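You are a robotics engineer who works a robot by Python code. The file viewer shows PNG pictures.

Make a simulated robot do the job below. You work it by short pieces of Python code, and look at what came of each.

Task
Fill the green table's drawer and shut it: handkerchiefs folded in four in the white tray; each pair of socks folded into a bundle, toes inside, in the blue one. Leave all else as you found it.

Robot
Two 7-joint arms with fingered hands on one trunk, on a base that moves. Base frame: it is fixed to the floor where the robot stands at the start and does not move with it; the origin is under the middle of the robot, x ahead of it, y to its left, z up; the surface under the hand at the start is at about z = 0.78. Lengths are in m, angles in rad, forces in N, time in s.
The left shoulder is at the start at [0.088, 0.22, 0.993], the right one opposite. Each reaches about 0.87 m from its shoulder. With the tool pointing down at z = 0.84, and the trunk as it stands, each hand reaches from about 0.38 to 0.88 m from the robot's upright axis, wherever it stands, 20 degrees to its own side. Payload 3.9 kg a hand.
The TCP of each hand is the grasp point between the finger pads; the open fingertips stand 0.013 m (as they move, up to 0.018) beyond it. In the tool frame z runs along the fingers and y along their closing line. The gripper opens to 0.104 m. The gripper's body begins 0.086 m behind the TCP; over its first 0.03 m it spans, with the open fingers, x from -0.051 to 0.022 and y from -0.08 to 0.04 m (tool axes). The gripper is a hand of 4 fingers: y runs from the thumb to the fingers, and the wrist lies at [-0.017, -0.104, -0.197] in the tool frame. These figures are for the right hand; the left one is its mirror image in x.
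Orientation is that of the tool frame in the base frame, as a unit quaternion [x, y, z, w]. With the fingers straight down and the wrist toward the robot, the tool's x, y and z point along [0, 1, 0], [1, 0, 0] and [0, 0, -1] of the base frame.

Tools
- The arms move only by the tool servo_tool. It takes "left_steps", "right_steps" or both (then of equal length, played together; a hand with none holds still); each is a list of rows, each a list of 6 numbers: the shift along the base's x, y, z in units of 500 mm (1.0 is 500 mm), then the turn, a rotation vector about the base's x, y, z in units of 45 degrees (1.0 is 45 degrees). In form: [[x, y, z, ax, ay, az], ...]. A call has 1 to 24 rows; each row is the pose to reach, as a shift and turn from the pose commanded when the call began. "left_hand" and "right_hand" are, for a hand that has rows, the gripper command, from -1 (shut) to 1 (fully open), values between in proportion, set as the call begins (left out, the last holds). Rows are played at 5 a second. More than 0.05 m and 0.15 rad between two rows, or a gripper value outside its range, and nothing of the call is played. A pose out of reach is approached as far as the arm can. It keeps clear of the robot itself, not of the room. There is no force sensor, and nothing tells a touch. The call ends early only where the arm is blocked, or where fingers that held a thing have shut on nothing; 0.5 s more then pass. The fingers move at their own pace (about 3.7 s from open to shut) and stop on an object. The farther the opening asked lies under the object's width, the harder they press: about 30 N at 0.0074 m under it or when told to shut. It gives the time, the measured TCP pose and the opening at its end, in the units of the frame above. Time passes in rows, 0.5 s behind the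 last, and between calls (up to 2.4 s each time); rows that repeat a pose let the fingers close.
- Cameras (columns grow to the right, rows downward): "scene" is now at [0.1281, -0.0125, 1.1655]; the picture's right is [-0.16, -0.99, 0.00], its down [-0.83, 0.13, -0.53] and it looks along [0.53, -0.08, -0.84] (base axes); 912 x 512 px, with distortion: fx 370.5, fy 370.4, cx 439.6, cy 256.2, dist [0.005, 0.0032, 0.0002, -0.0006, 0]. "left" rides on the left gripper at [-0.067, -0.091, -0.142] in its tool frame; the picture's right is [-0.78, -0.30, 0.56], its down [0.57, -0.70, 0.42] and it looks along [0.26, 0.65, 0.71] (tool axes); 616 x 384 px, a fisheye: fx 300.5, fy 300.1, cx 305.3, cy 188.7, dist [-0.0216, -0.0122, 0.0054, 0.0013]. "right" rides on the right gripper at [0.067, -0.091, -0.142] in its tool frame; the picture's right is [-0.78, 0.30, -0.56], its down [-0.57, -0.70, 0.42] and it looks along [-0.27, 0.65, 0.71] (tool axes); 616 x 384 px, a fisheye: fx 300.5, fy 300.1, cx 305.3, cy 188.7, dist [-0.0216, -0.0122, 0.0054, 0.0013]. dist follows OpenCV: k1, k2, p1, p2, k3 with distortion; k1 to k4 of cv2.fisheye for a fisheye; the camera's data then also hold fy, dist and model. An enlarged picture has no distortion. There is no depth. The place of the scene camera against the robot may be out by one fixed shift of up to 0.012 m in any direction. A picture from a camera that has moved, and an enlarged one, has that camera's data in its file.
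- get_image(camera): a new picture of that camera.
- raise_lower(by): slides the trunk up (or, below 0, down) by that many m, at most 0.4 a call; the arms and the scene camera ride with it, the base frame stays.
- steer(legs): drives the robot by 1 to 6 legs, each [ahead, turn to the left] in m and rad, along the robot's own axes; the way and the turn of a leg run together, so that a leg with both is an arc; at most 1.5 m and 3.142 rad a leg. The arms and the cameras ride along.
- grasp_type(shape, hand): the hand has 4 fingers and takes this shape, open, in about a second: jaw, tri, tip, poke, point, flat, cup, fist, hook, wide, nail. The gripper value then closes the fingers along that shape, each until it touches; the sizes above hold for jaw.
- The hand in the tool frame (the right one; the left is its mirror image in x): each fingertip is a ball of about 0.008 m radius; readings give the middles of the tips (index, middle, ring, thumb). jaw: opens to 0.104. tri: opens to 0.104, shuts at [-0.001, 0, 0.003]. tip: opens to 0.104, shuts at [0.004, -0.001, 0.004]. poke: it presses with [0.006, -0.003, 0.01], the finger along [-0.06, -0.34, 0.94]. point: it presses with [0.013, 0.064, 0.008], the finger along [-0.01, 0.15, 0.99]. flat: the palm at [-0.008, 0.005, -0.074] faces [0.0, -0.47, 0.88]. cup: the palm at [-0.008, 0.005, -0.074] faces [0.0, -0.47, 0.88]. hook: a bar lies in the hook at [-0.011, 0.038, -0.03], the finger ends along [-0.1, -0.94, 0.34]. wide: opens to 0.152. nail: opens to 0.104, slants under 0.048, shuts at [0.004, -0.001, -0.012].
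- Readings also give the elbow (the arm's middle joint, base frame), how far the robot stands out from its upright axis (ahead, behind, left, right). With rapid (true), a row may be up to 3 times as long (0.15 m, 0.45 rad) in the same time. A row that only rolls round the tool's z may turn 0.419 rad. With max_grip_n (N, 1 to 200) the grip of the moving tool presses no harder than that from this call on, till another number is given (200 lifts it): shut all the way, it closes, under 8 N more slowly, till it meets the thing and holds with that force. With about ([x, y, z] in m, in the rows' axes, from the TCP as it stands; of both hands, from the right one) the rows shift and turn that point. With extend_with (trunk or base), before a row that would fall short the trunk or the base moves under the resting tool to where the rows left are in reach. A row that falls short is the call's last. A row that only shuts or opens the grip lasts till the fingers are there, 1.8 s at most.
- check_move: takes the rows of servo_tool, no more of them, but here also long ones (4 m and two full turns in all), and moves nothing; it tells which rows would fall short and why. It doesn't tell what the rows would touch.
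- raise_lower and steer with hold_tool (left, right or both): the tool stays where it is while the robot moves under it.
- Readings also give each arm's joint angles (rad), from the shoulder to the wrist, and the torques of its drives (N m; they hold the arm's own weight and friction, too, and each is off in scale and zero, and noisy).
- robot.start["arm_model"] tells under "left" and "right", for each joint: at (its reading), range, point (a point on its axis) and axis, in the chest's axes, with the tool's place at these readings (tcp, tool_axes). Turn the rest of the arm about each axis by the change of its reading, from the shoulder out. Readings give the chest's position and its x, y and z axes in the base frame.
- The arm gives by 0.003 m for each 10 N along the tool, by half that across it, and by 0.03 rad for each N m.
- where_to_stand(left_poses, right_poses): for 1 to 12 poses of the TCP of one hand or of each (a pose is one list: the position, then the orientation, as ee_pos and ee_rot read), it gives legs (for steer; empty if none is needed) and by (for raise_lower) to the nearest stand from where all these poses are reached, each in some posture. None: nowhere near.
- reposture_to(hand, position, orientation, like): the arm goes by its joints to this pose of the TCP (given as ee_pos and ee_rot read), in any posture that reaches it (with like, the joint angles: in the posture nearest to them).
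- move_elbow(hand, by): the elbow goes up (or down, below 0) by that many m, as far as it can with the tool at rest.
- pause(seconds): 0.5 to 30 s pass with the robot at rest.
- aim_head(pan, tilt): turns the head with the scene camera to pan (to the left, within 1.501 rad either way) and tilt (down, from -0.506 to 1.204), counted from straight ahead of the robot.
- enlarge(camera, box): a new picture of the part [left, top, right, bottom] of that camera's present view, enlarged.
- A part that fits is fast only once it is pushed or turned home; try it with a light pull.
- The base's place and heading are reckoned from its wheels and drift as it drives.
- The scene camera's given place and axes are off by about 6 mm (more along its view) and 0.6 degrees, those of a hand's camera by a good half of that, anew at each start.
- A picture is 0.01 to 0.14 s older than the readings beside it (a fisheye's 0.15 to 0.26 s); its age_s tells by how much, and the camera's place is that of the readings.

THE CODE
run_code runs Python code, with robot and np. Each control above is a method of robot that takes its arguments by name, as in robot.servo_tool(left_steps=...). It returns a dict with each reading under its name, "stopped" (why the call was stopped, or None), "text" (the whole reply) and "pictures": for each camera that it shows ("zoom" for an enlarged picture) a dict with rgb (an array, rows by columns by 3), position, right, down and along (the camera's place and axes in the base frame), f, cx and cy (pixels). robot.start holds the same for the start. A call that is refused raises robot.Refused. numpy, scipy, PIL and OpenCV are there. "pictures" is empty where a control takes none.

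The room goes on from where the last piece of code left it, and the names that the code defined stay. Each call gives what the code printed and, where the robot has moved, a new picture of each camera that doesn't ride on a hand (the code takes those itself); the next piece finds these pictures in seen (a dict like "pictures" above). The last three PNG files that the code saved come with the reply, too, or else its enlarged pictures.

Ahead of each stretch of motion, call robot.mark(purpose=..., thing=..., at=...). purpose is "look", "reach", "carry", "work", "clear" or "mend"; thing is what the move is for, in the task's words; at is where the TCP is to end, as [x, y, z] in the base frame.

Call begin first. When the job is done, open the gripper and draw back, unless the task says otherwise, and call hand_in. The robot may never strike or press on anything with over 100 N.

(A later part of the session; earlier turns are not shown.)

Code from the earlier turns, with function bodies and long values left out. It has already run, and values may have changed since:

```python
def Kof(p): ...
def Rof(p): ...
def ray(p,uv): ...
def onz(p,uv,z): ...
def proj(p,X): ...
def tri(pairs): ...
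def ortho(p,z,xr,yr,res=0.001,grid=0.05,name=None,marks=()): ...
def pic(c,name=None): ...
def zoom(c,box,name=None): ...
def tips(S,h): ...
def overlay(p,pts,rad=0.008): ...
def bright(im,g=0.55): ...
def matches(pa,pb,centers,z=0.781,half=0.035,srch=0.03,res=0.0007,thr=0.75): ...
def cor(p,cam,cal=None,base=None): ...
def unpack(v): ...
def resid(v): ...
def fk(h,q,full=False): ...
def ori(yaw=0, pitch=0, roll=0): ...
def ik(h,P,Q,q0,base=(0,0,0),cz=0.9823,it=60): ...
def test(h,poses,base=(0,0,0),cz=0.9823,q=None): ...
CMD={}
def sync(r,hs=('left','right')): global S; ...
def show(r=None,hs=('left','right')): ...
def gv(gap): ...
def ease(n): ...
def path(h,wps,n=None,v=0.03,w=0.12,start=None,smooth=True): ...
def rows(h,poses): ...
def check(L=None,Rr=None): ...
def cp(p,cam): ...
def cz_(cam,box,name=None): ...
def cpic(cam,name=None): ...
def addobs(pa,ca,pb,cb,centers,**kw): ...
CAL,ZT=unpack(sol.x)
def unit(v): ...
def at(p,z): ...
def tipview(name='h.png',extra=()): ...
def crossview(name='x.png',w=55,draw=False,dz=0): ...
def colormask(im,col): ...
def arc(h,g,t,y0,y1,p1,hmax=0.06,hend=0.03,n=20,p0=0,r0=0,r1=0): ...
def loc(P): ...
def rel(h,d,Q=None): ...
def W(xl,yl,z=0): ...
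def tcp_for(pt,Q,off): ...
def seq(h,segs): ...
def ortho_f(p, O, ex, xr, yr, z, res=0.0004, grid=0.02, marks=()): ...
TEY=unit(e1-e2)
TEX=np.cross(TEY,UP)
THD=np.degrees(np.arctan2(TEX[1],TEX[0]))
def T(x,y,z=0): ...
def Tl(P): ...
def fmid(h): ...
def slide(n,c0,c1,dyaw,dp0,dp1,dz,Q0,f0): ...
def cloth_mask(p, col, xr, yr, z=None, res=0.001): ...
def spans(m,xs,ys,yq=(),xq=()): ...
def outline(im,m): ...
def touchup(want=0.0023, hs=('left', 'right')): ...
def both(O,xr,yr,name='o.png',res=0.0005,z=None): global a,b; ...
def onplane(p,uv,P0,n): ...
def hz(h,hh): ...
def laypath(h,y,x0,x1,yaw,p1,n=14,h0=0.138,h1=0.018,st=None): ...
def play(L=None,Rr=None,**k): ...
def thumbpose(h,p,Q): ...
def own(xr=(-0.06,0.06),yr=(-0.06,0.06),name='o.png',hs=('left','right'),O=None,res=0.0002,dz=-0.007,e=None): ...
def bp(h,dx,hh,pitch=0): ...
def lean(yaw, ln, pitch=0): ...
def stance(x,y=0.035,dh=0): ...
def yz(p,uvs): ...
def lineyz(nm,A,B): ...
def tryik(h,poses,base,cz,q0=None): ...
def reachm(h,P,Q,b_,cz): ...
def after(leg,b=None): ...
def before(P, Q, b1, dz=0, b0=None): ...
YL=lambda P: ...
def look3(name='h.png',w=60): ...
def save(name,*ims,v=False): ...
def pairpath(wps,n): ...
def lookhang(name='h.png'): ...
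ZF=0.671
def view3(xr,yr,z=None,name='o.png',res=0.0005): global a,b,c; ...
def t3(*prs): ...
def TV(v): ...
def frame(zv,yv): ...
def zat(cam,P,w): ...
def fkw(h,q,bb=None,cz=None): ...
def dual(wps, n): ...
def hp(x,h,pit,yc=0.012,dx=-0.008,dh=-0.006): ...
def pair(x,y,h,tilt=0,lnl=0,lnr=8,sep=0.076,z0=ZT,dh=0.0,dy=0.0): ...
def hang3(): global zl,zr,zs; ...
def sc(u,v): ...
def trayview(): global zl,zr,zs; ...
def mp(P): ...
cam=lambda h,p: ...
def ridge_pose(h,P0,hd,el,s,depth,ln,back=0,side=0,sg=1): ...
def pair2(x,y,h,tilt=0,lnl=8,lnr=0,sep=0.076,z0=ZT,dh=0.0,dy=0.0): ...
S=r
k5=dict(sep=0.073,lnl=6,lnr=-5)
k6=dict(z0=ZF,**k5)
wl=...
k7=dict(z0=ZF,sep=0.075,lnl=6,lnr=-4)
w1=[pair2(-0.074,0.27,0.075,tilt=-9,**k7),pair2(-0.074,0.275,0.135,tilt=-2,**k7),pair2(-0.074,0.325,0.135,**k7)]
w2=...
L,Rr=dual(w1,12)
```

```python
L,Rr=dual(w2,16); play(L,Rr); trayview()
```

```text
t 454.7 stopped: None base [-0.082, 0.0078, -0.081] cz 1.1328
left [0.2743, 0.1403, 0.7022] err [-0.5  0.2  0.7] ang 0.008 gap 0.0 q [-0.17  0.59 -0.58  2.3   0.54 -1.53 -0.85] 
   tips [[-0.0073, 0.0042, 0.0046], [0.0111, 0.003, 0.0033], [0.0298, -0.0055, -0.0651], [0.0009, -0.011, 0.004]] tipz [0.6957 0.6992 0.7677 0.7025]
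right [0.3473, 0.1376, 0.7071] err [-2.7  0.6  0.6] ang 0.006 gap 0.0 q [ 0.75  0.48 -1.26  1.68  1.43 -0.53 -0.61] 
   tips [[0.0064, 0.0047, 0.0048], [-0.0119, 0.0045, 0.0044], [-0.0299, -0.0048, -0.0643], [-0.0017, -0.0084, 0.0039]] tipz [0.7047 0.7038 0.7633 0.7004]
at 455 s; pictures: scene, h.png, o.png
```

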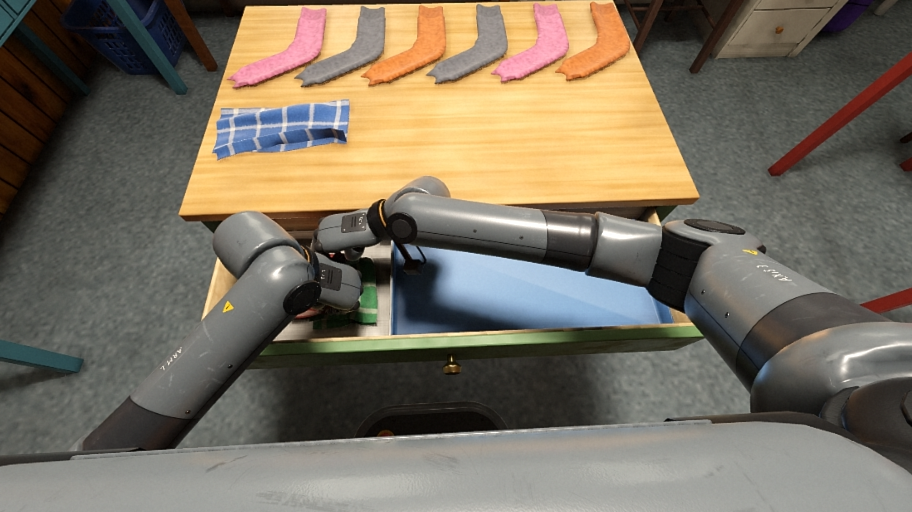

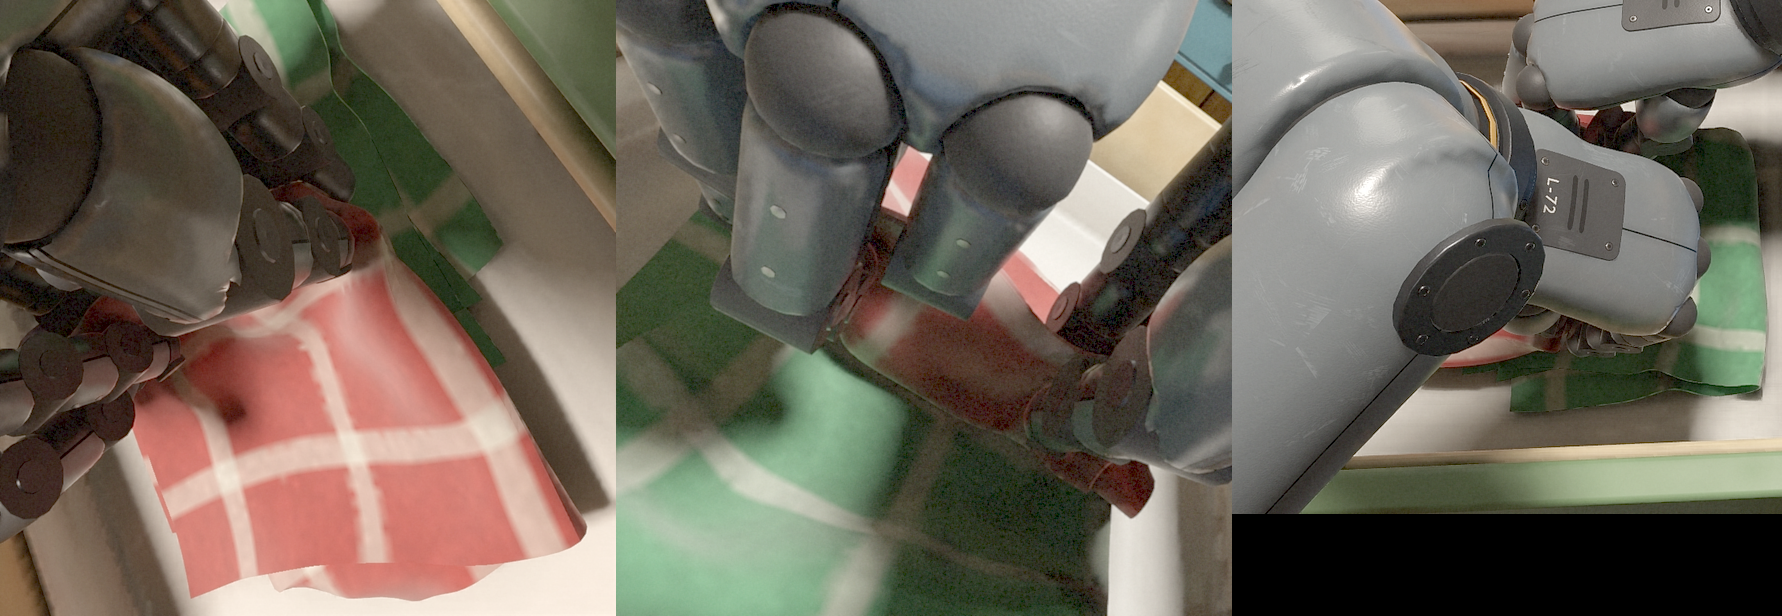

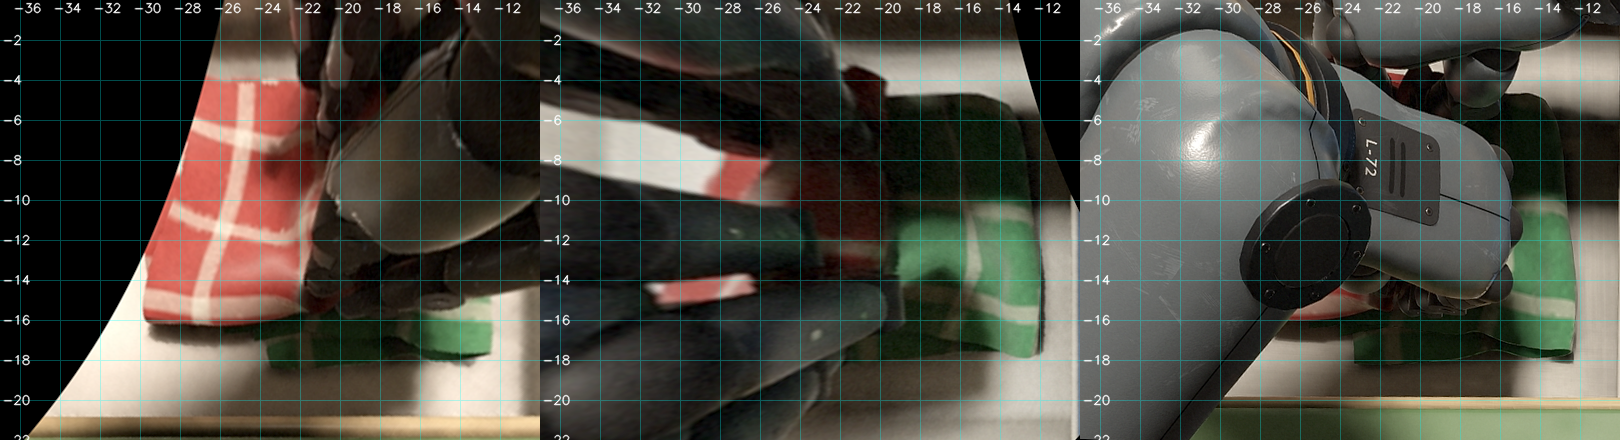

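```python
robot.mark(purpose='clear',thing='red handkerchief',at=list(T(-0.074,0.13,0.80)))
L,Rr=dual([pair2(-0.074,0.195,0.031,tilt=22,**k7),pair2(-0.074,0.178,0.034,tilt=22,**k7)],6)
play(L,Rr,gl=0.022,gr=0.022,quiet=True)
k8=dict(z0=ZF,sep=0.085,lnl=2,lnr=0)
L,Rr=dual([pair2(-0.074,0.165,0.055,tilt=17,**k7),pair2(-0.07,0.14,0.10,tilt=8,**k8),pair2(-0.065,0.07,0.135,tilt=0,**k8)],10)
check(L,Rr); play(L,Rr); trayview()
```

```text
every row is in reach
left fingertips at the last pose, as now bent (base frame): [[0.253, -0.007, 0.803], [0.272, -0.009, 0.804], [0.29, 0.016, 0.862], [0.264, 0.031, 0.804]]
right fingertips at the last pose, as now bent (base frame): [[0.341, 0.027, 0.809], [0.359, 0.025, 0.809], [0.376, -0.002, 0.867], [0.345, -0.013, 0.81]]
t 458.9 stopped: None base [-0.082, 0.0078, -0.081] cz 1.1332
left [0.2626, 0.0103, 0.8075] err [-1.  -0.3  1. ] ang 0.003 gap 0.0234 q [-0.03  0.35 -0.56  2.42  0.76 -1.65 -0.65] 
   tips [[-0.0085, 0.0186, 0.0044], [0.0107, 0.0191, 0.0045], [0.031, -0.007, -0.0541], [-0.0002, -0.019, 0.0022]] tipz [0.8028 0.8034 0.8627 0.8053]
right [0.3469, 0.007, 0.8127] err [-1.9  0.3  1.2] ang 0.009 gap 0.0232 q [ 0.92  0.88 -1.2   2.14  1.28 -0.89 -0.22] 
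   tips [[0.0081, 0.0193, 0.004], [-0.0115, 0.0188, 0.0034], [-0.0303, -0.0068, -0.0539], [0.0001, -0.0194, 0.0035]] tipz [0.8088 0.8095 0.8667 0.8091]
at 459 s; pictures: scene, h.png, o.png
```

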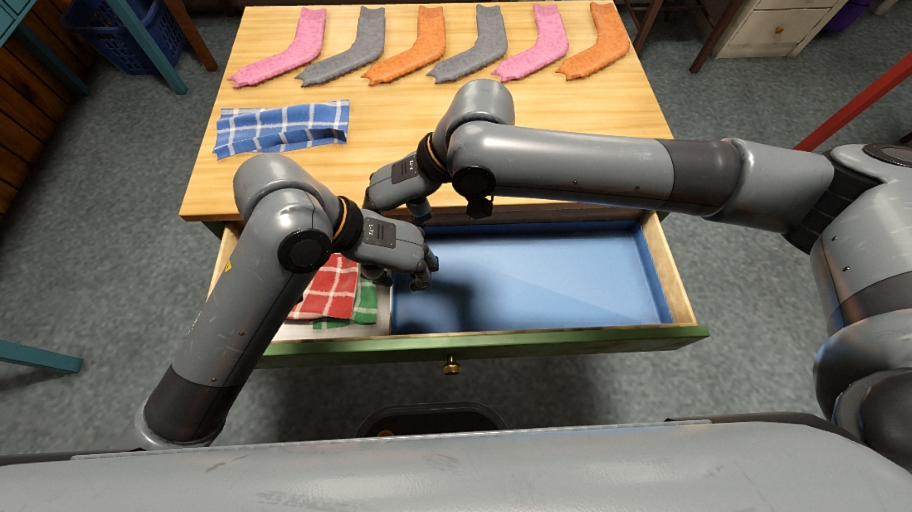

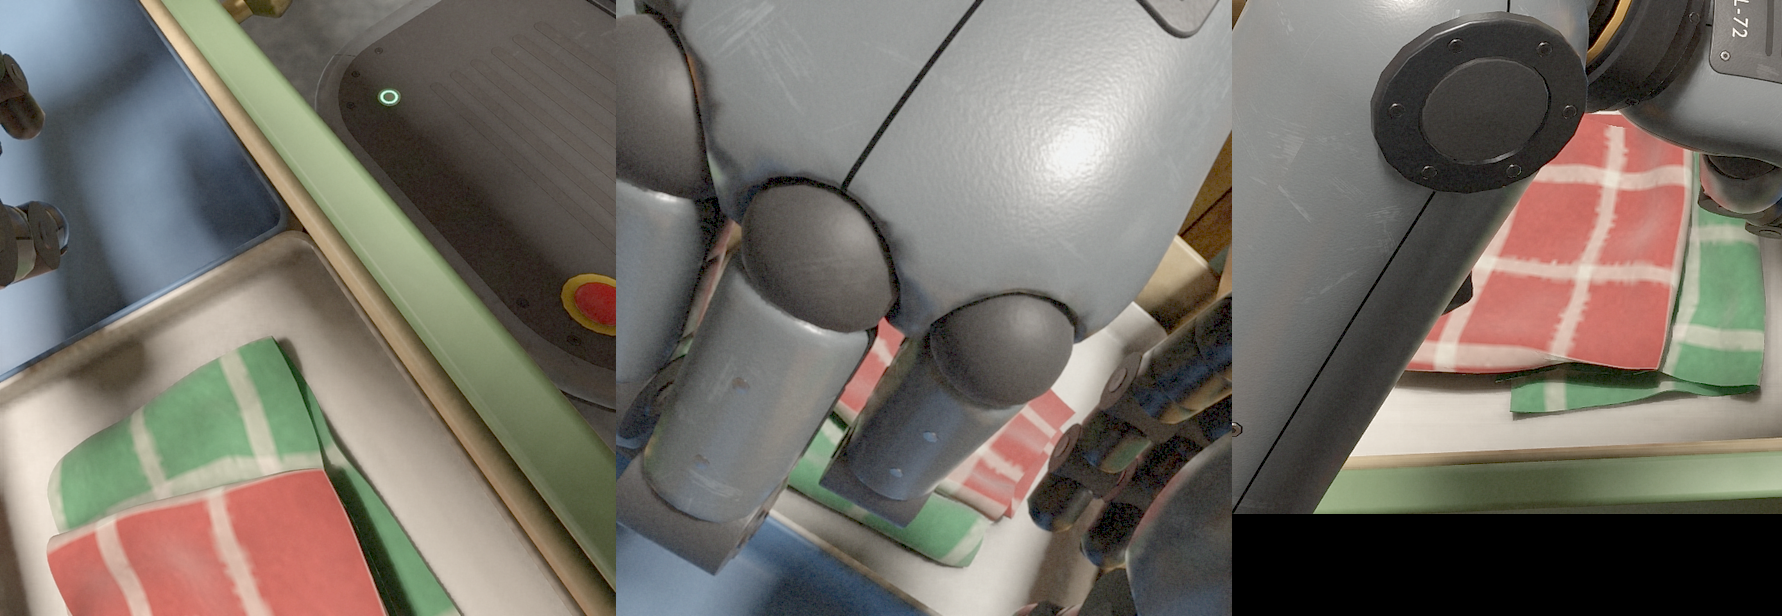

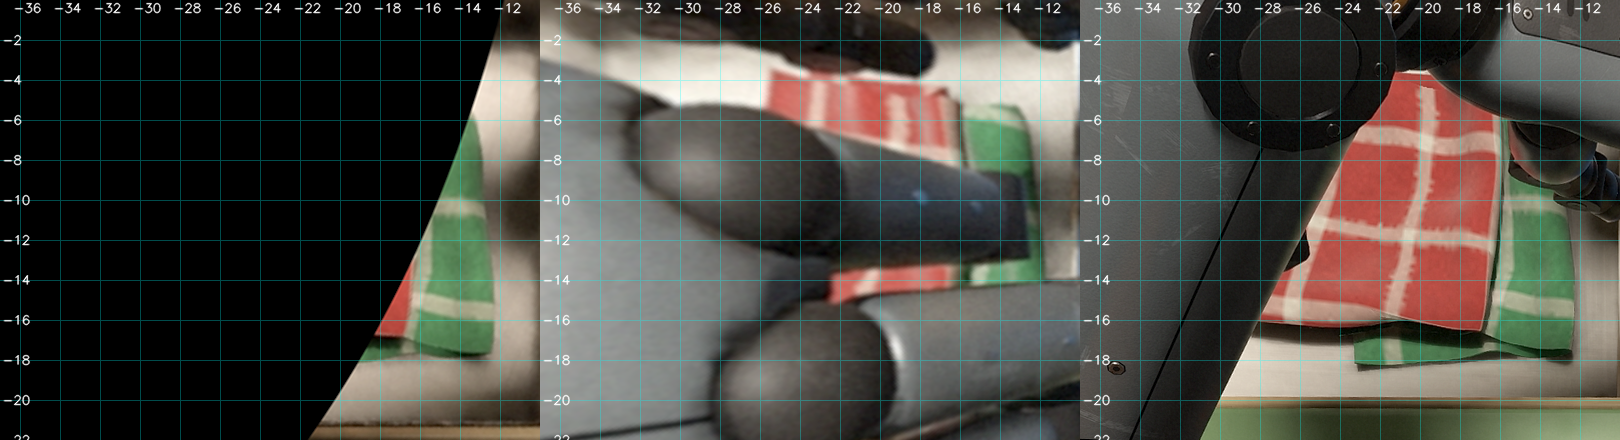

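```python
robot.mark(purpose='reach',thing='blue handkerchief',at=list(T(0.23,0.30,0.80)))
L=path('left',[(T(-0.13,0.20,0.85),ori(THD-85)),(T(0.0,0.34,0.87),ori(THD-80))],n=14)
Rr=path('right',[(T(-0.03,0.03,0.86),ori(THD+90))],n=6)
check(L,Rr+Rr[-1:]*8); play(L,Rr,gl=0.042,gr=0.042); trayview()
```

```text
every row is in reach
left fingertips at the last pose, as now bent (base frame): [[0.429, 0.252, 0.867], [0.448, 0.253, 0.867], [0.464, 0.281, 0.925], [0.433, 0.291, 0.868]]
right fingertips at the last pose, as now bent (base frame): [[0.374, -0.016, 0.857], [0.393, -0.017, 0.857], [0.409, -0.045, 0.915], [0.379, -0.055, 0.858]]
t 462.0 stopped: None base [-0.082, 0.0078, -0.081] cz 1.1326
left [0.4355, 0.2713, 0.8709] err [-0.9  0.4  0.9] ang 0.006 gap 0.0409 q [ 0.24  0.79  0.09  1.91  1.47 -1.74 -0.92] 
   tips [[-0.0091, 0.0278, 0.0036], [0.0109, 0.0289, 0.0045], [0.031, -0.007, -0.0541], [0.0003, -0.0284, 0.0026]] tipz [0.8673 0.8664 0.925  0.8683]
right [0.3808, -0.0358, 0.8608] err [-1.3 -0.1  0.8] ang 0.006 gap 0.0418 q [ 0.99  1.   -1.09  2.11  1.53 -0.96 -0.36] 
   tips [[0.009, 0.0288, 0.0042], [-0.0116, 0.0272, 0.0035], [-0.0303, -0.0068, -0.0539], [0.0003, -0.0299, 0.0032]] tipz [0.8567 0.8575 0.9148 0.8575]
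at 462 s; pictures: scene, h.png, o.png
```

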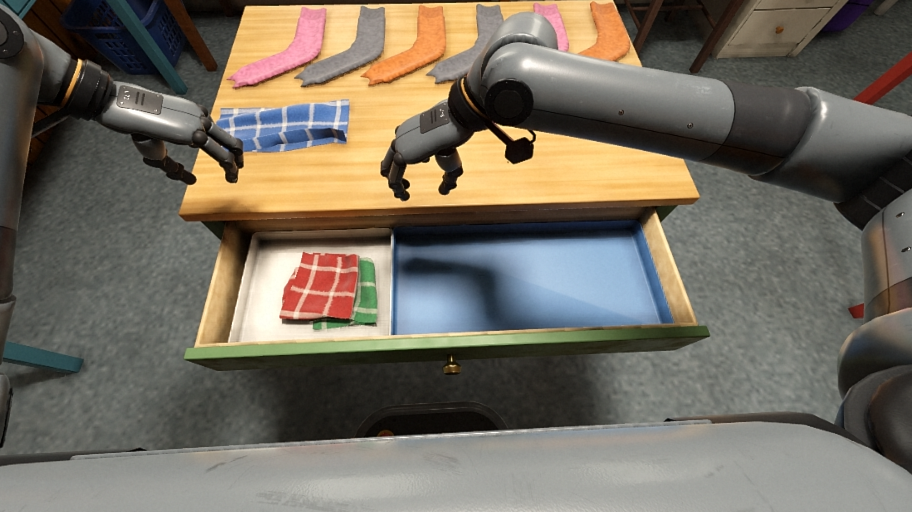

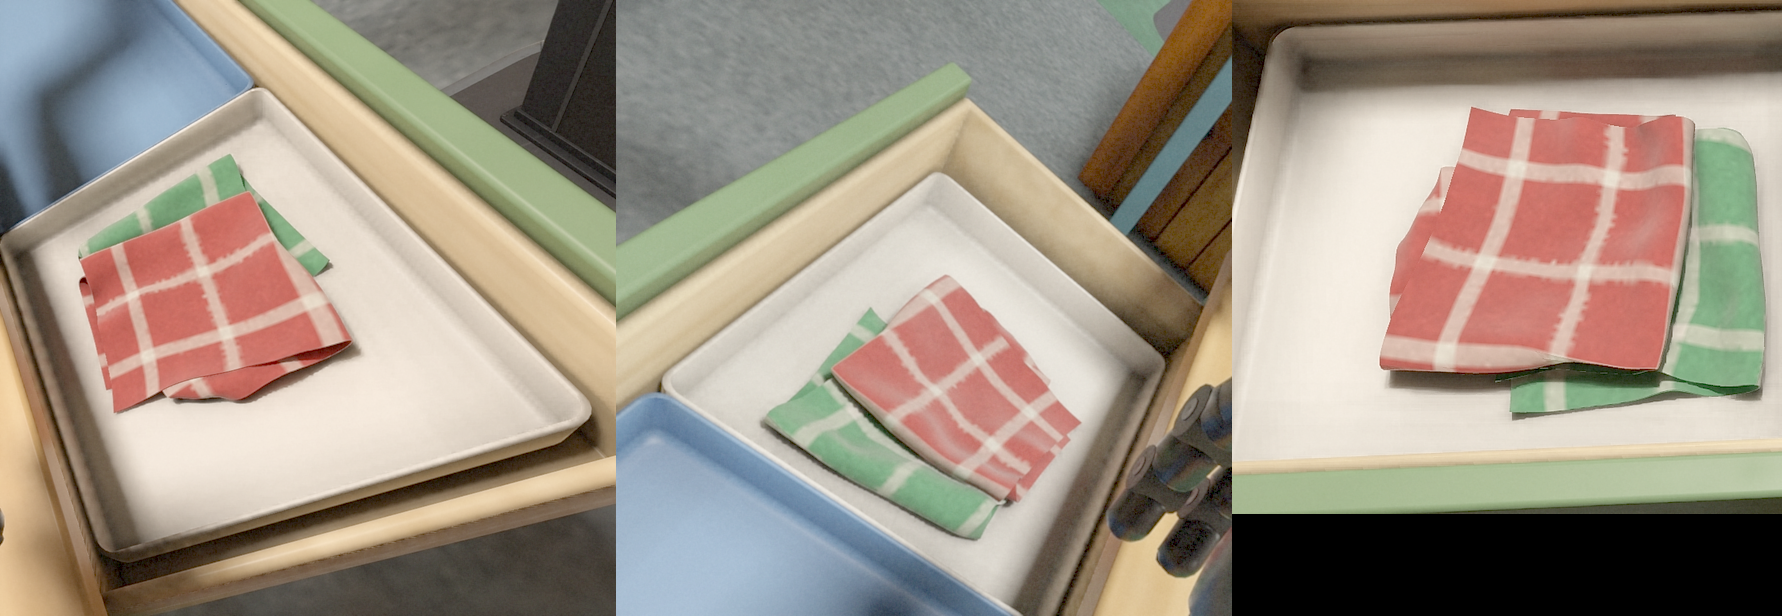

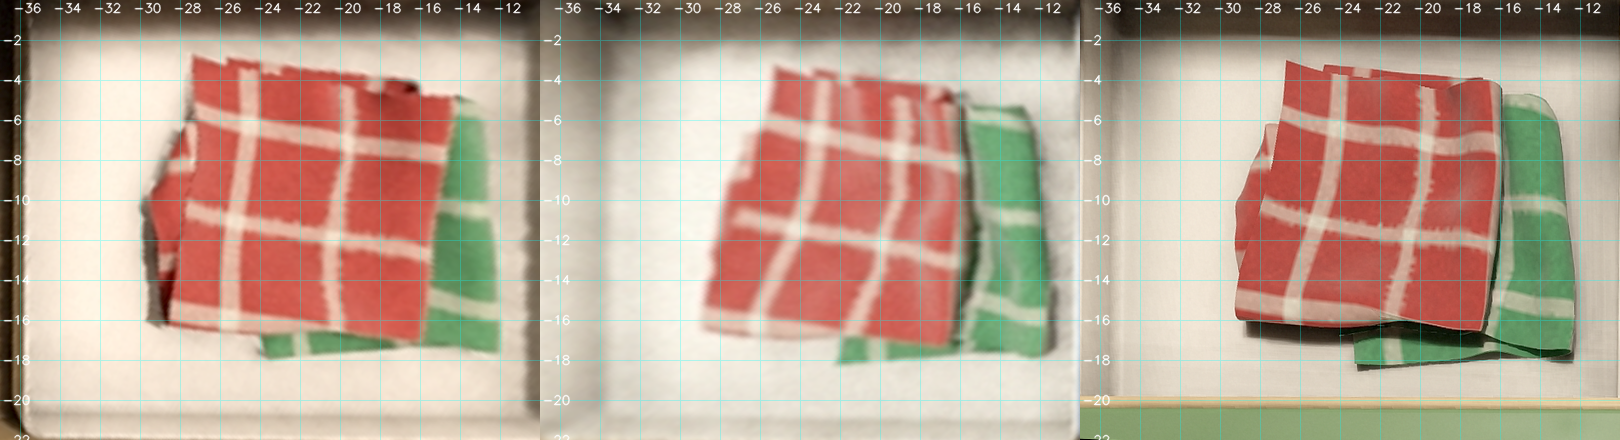

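```python
leg=[0.135,float(np.radians(4))]; b1=after(leg)
print([round(float(reachm(h,P,Q,b1,1.133)),3) for h,P,Q in (('left',T(0.232,0.30,0.787),ori(THD-90)),('right',T(0.155,0.30,0.792),ori(THD+90)))])
r=robot.steer(legs=[leg]); sync(r); show()
print(Tl(np.array(S['robot x, y, heading'])),np.degrees(S['robot x, y, heading'][2])-THD)
view3((0.08,0.30),(0.15,0.45))
zl=zat('left',T(0.17,0.27,0.78),130); zr=zat('right',T(0.17,0.27,0.78),70); save('h.png',bright(zl['rgb'],0.6),bright(zr['rgb'],0.6))
```

```text
[0.577, 0.587]
t 463.9 stopped: None base [0.0499, 0.0022, -0.011] cz 1.1328
left [0.5465, 0.3013, 0.8711] err [0. 0. 0.] ang 0.000 gap 0.0409 q [ 0.24  0.79  0.09  1.91  1.47 -1.74 -0.92] 
   tips [[-0.0091, 0.0278, 0.0036], [0.0109, 0.0289, 0.0045], [0.031, -0.007, -0.0541], [0.0003, -0.0284, 0.0026]] tipz [0.8675 0.8666 0.9253 0.8685]
right [0.5137, -0.0086, 0.8613] err [0. 0. 0.] ang 0.000 gap 0.0418 q [ 0.99  1.   -1.09  2.11  1.53 -0.96 -0.36] 
   tips [[0.009, 0.0288, 0.0042], [-0.0116, 0.0272, 0.0035], [-0.0303, -0.0068, -0.0539], [0.0003, -0.0299, 0.0032]] tipz [0.8572 0.858  0.9154 0.858 ]
[-0.3641  0.0416] 3.893014410038388
at 464 s; pictures: scene, o.png, h.png
```

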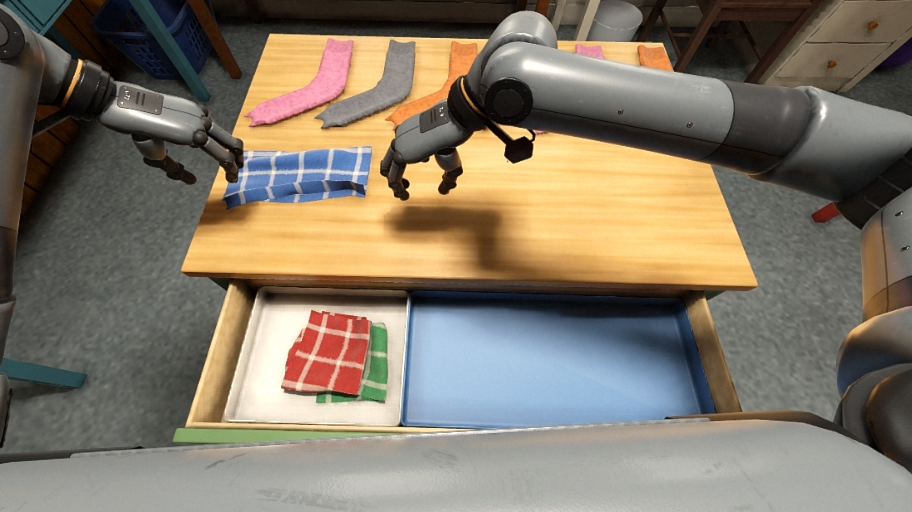

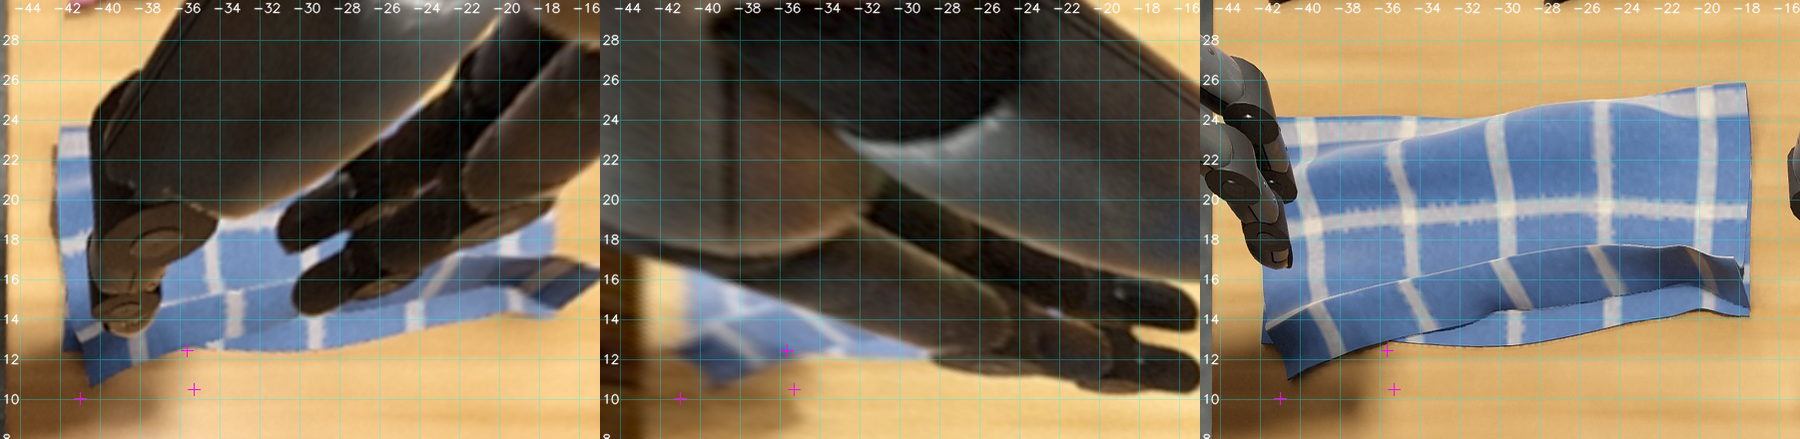

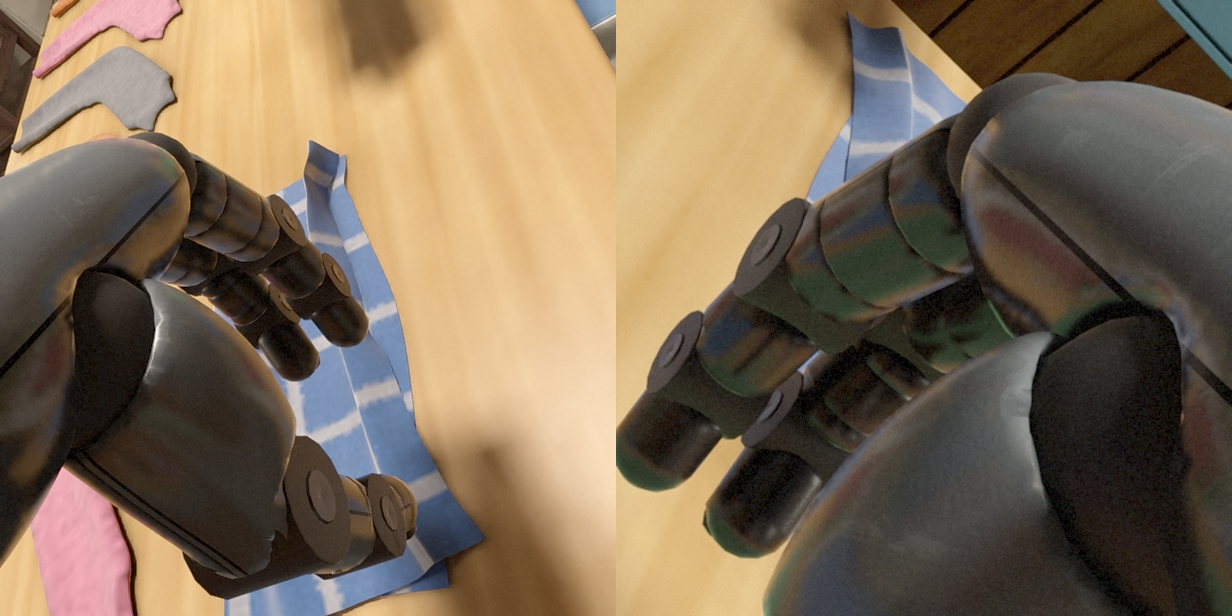

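```python
robot.mark(purpose='reach',thing='blue handkerchief',at=list(T(0.228,0.302,0.787)))
PL=T(0.228,0.302,0)-at(CAL['left'][6:9],0); PR=T(0.142,0.298,0)-at(CAL['right'][6:9],0)
QL2=ori(THD-88,1.5); QR3=lean(THD+92,9,2)
L=path('left',[(T(0.205,0.32,0.845),ori(THD-85)),(at(PL,0.815),QL2)],n=8)
Rr=path('right',[(T(0.125,0.17,0.855),lean(THD+92,6)),(at(PR,0.838),QR3)],n=11)
check(L+L[-1:]*3,Rr); play(L,Rr)
view3((0.08,0.30),(0.15,0.45))
```

```text
every row is in reach
left fingertips at the last pose, as now bent (base frame): [[0.651, 0.185, 0.811], [0.671, 0.183, 0.811], [0.691, 0.219, 0.868], [0.662, 0.241, 0.811]]
right fingertips at the last pose, as now bent (base frame): [[0.568, 0.249, 0.834], [0.588, 0.248, 0.837], [0.596, 0.211, 0.896], [0.575, 0.19, 0.834]]
t 466.6 stopped: None base [0.0499, 0.0022, -0.011] cz 1.1335
left [0.6607, 0.2125, 0.8146] err [ 0.   0.6 -0.4] ang 0.006 gap 0.0409 q [ 0.68  0.59 -0.26  1.32  1.37 -1.65 -1.2 ] 
   tips [[-0.0091, 0.0278, 0.0036], [0.0109, 0.0289, 0.0045], [0.031, -0.007, -0.0541], [0.0003, -0.0284, 0.0026]] tipz [0.8116 0.8107 0.8685 0.8114]
right [0.5758, 0.2201, 0.8375] err [ 0.6  0.6 -0.5] ang 0.006 gap 0.0418 q [ 1.23  0.27 -1.27  1.48  1.18 -0.85 -0.16] 
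   tips [[0.009, 0.0288, 0.0042], [-0.0116, 0.0272, 0.0035], [-0.0303, -0.0068, -0.0539], [0.0003, -0.0299, 0.0032]] tipz [0.8328 0.8365 0.8952 0.8335]
at 467 s; pictures: scene, o.png
```

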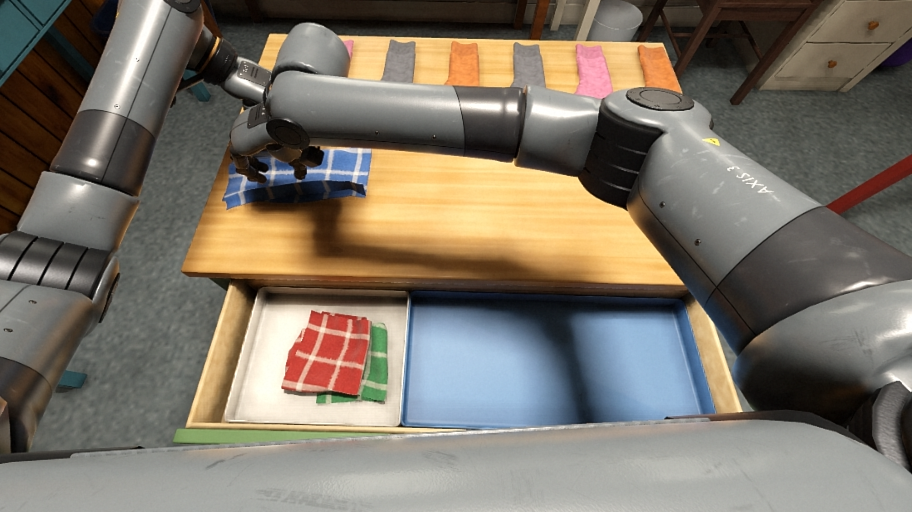

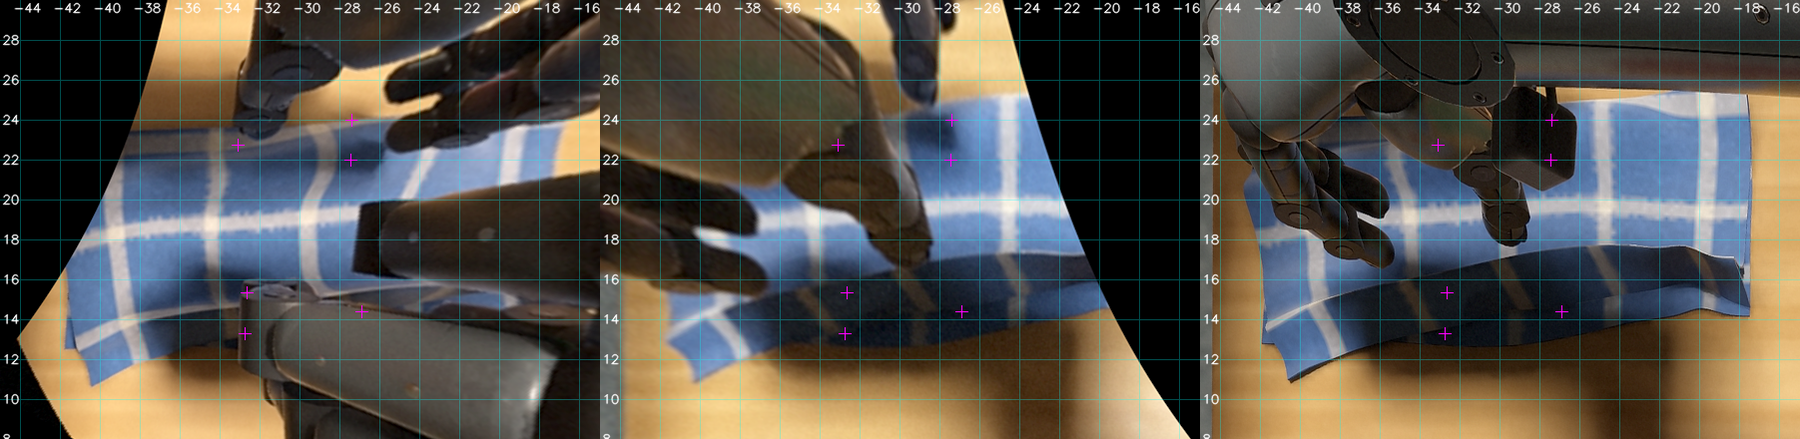

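```python
PL=PL-0.005*TEX-0.004*TEY
play(path('left',[(at(PL,0.7835),QL2)],n=4),None)
e=S['left_ee_pos'][2]-CMD['left'][0][2]
if e<0.003: play([(CMD['left'][0]-[0,0,0.0045-e],QL2)],None)
robot.mark(purpose='work',thing='blue handkerchief',at=list(at(PL,0.82)))
play([CMD['left']]*2,None,gl=0,max_grip_n=18)
play(path('left',[(at(PL,0.82),ori(THD-88))],n=5),None)
view3((0.08,0.30),(0.15,0.45))
zs=zat('scene',T(0.16,0.30,0.79),50); zr=zat('right',T(0.15,0.30,0.79),90); save('s.png',bright(zs['rgb'],0.45),bright(zr['rgb'],0.45))
```

```text
t 467.8 stopped: None base [0.0499, 0.0022, -0.011] cz 1.1335
left [0.6561, 0.2086, 0.7866] err [0.7 0.3 3.1] ang 0.004 gap 0.0416 q [ 0.65  0.57 -0.28  1.3   1.35 -1.6  -1.24] 
   tips [[-0.0091, 0.0278, 0.0036], [0.0109, 0.0289, 0.0045], [0.031, -0.007, -0.0541], [-0.0006, -0.03, 0.0031]] tipz [0.7836 0.7828 0.8406 0.7828]
t 470.9 stopped: None base [0.0499, 0.0022, -0.011] cz 1.1334
left [0.6559, 0.2092, 0.7873] err [0.5 0.9 3.8] ang 0.005 gap 0.0 q [ 0.65  0.57 -0.28  1.31  1.35 -1.61 -1.24] 
   tips [[-0.0063, 0.0019, 0.0036], [0.0108, 0.0012, 0.0035], [0.0301, -0.007, -0.0608], [0.0009, -0.0113, 0.0037]] tipz [0.7837 0.7839 0.8481 0.7833]
t 472.2 stopped: None base [0.0499, 0.0022, -0.011] cz 1.1333
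left [0.6556, 0.2084, 0.8199] err [ 0.2  0.1 -0.1] ang 0.006 gap 0.0 q [ 0.66  0.6  -0.27  1.38  1.35 -1.65 -1.16] 
   tips [[-0.0071, 0.0032, 0.0043], [0.0111, 0.0003, 0.0038], [0.0303, -0.0068, -0.0646], [0.0009, -0.0113, 0.0037]] tipz [0.8156 0.8161 0.8846 0.8162]
at 472 s; pictures: scene, o.png, s.png
```

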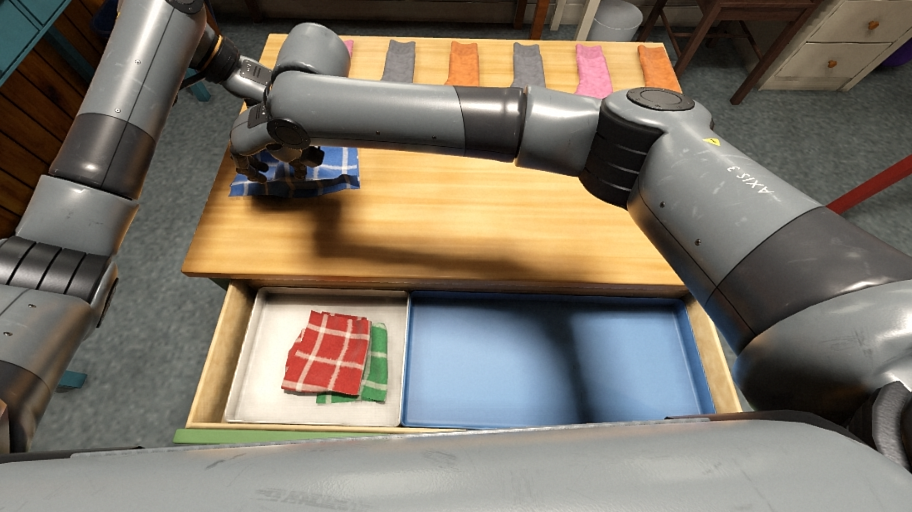

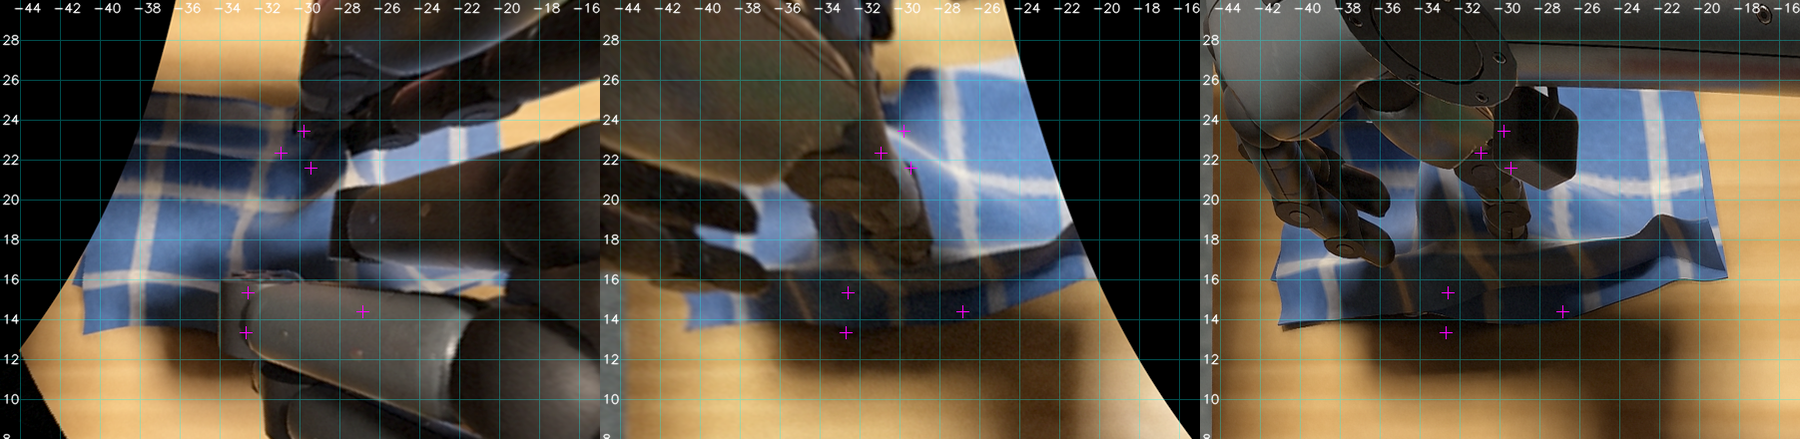

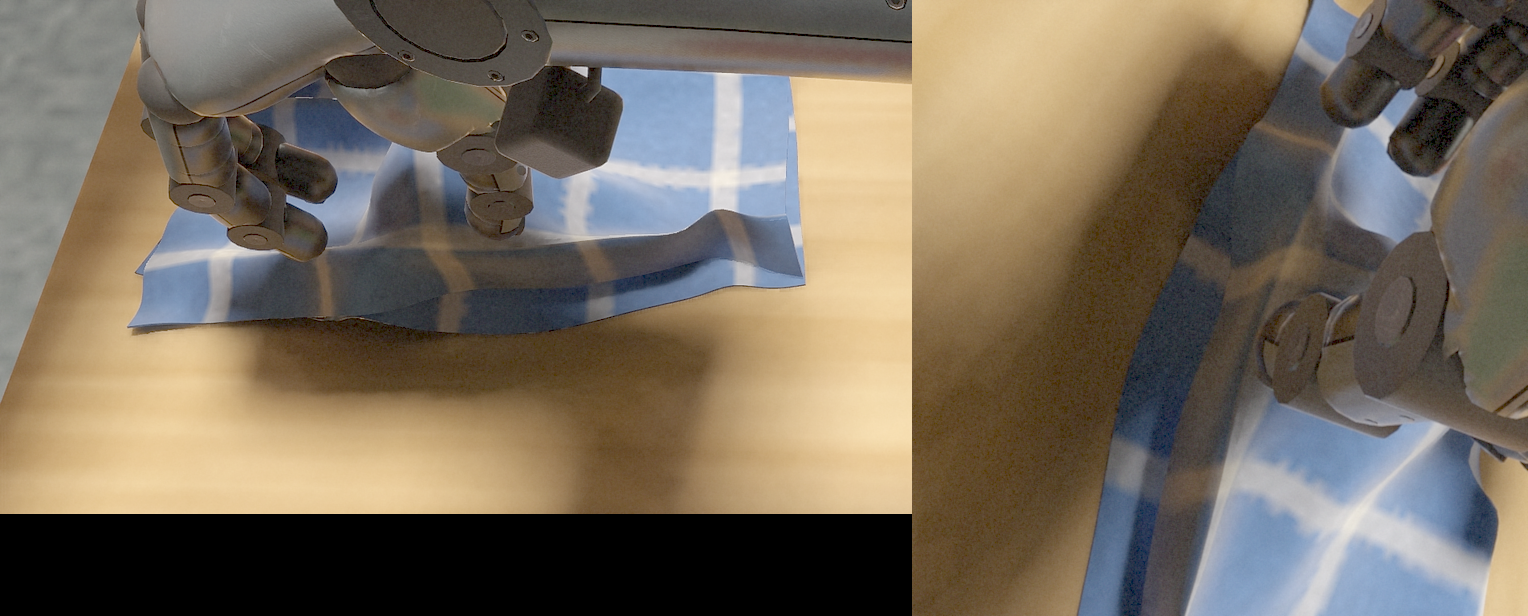

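```python
show()
```

```text
t 472.2 stopped: None base [0.0499, 0.0022, -0.011] cz 1.1333
left [0.6556, 0.2084, 0.8199] err [ 0.2  0.1 -0.1] ang 0.006 gap 0.0 q [ 0.66  0.6  -0.27  1.38  1.35 -1.65 -1.16] 
   tips [[-0.0071, 0.0032, 0.0043], [0.0111, 0.0003, 0.0038], [0.0303, -0.0068, -0.0646], [0.0009, -0.0113, 0.0037]] tipz [0.8156 0.8161 0.8846 0.8162]
right [0.5759, 0.2197, 0.8378] err [ 0.7  0.2 -0.2] ang 0.004 gap 0.0418 q [ 1.23  0.27 -1.27  1.48  1.18 -0.85 -0.16] 
   tips [[0.009, 0.0288, 0.0042], [-0.0116, 0.0272, 0.0035], [-0.0303, -0.0068, -0.0539], [0.0003, -0.0299, 0.0032]] tipz [0.8331 0.8369 0.8955 0.8338]
at 472 s; pictures: none, as the robot has not moved
```

```python
hang3()
view3((0.09,0.29),(0.16,0.44))
lookhang('h2.png')
print(CAL)
```

```text
{'scene': array([-0.0023,  0.0021, -0.0113,  0.0013, -0.0012,  0.0023,  0.0035, -0.0045, -0.0014]), 'left': array([ 0.0077, -0.003 , -0.009 , -0.002 , -0.001 ,  0.0033,  0.    ,  0.0032,  0.0017]), 'right': array([-0.013 , -0.0082,  0.0008, -0.    ,  0.0043, -0.0007, -0.0006, -0.0016, -0.0003])}
at 472 s; pictures: h.png, o.png, h2.png
```

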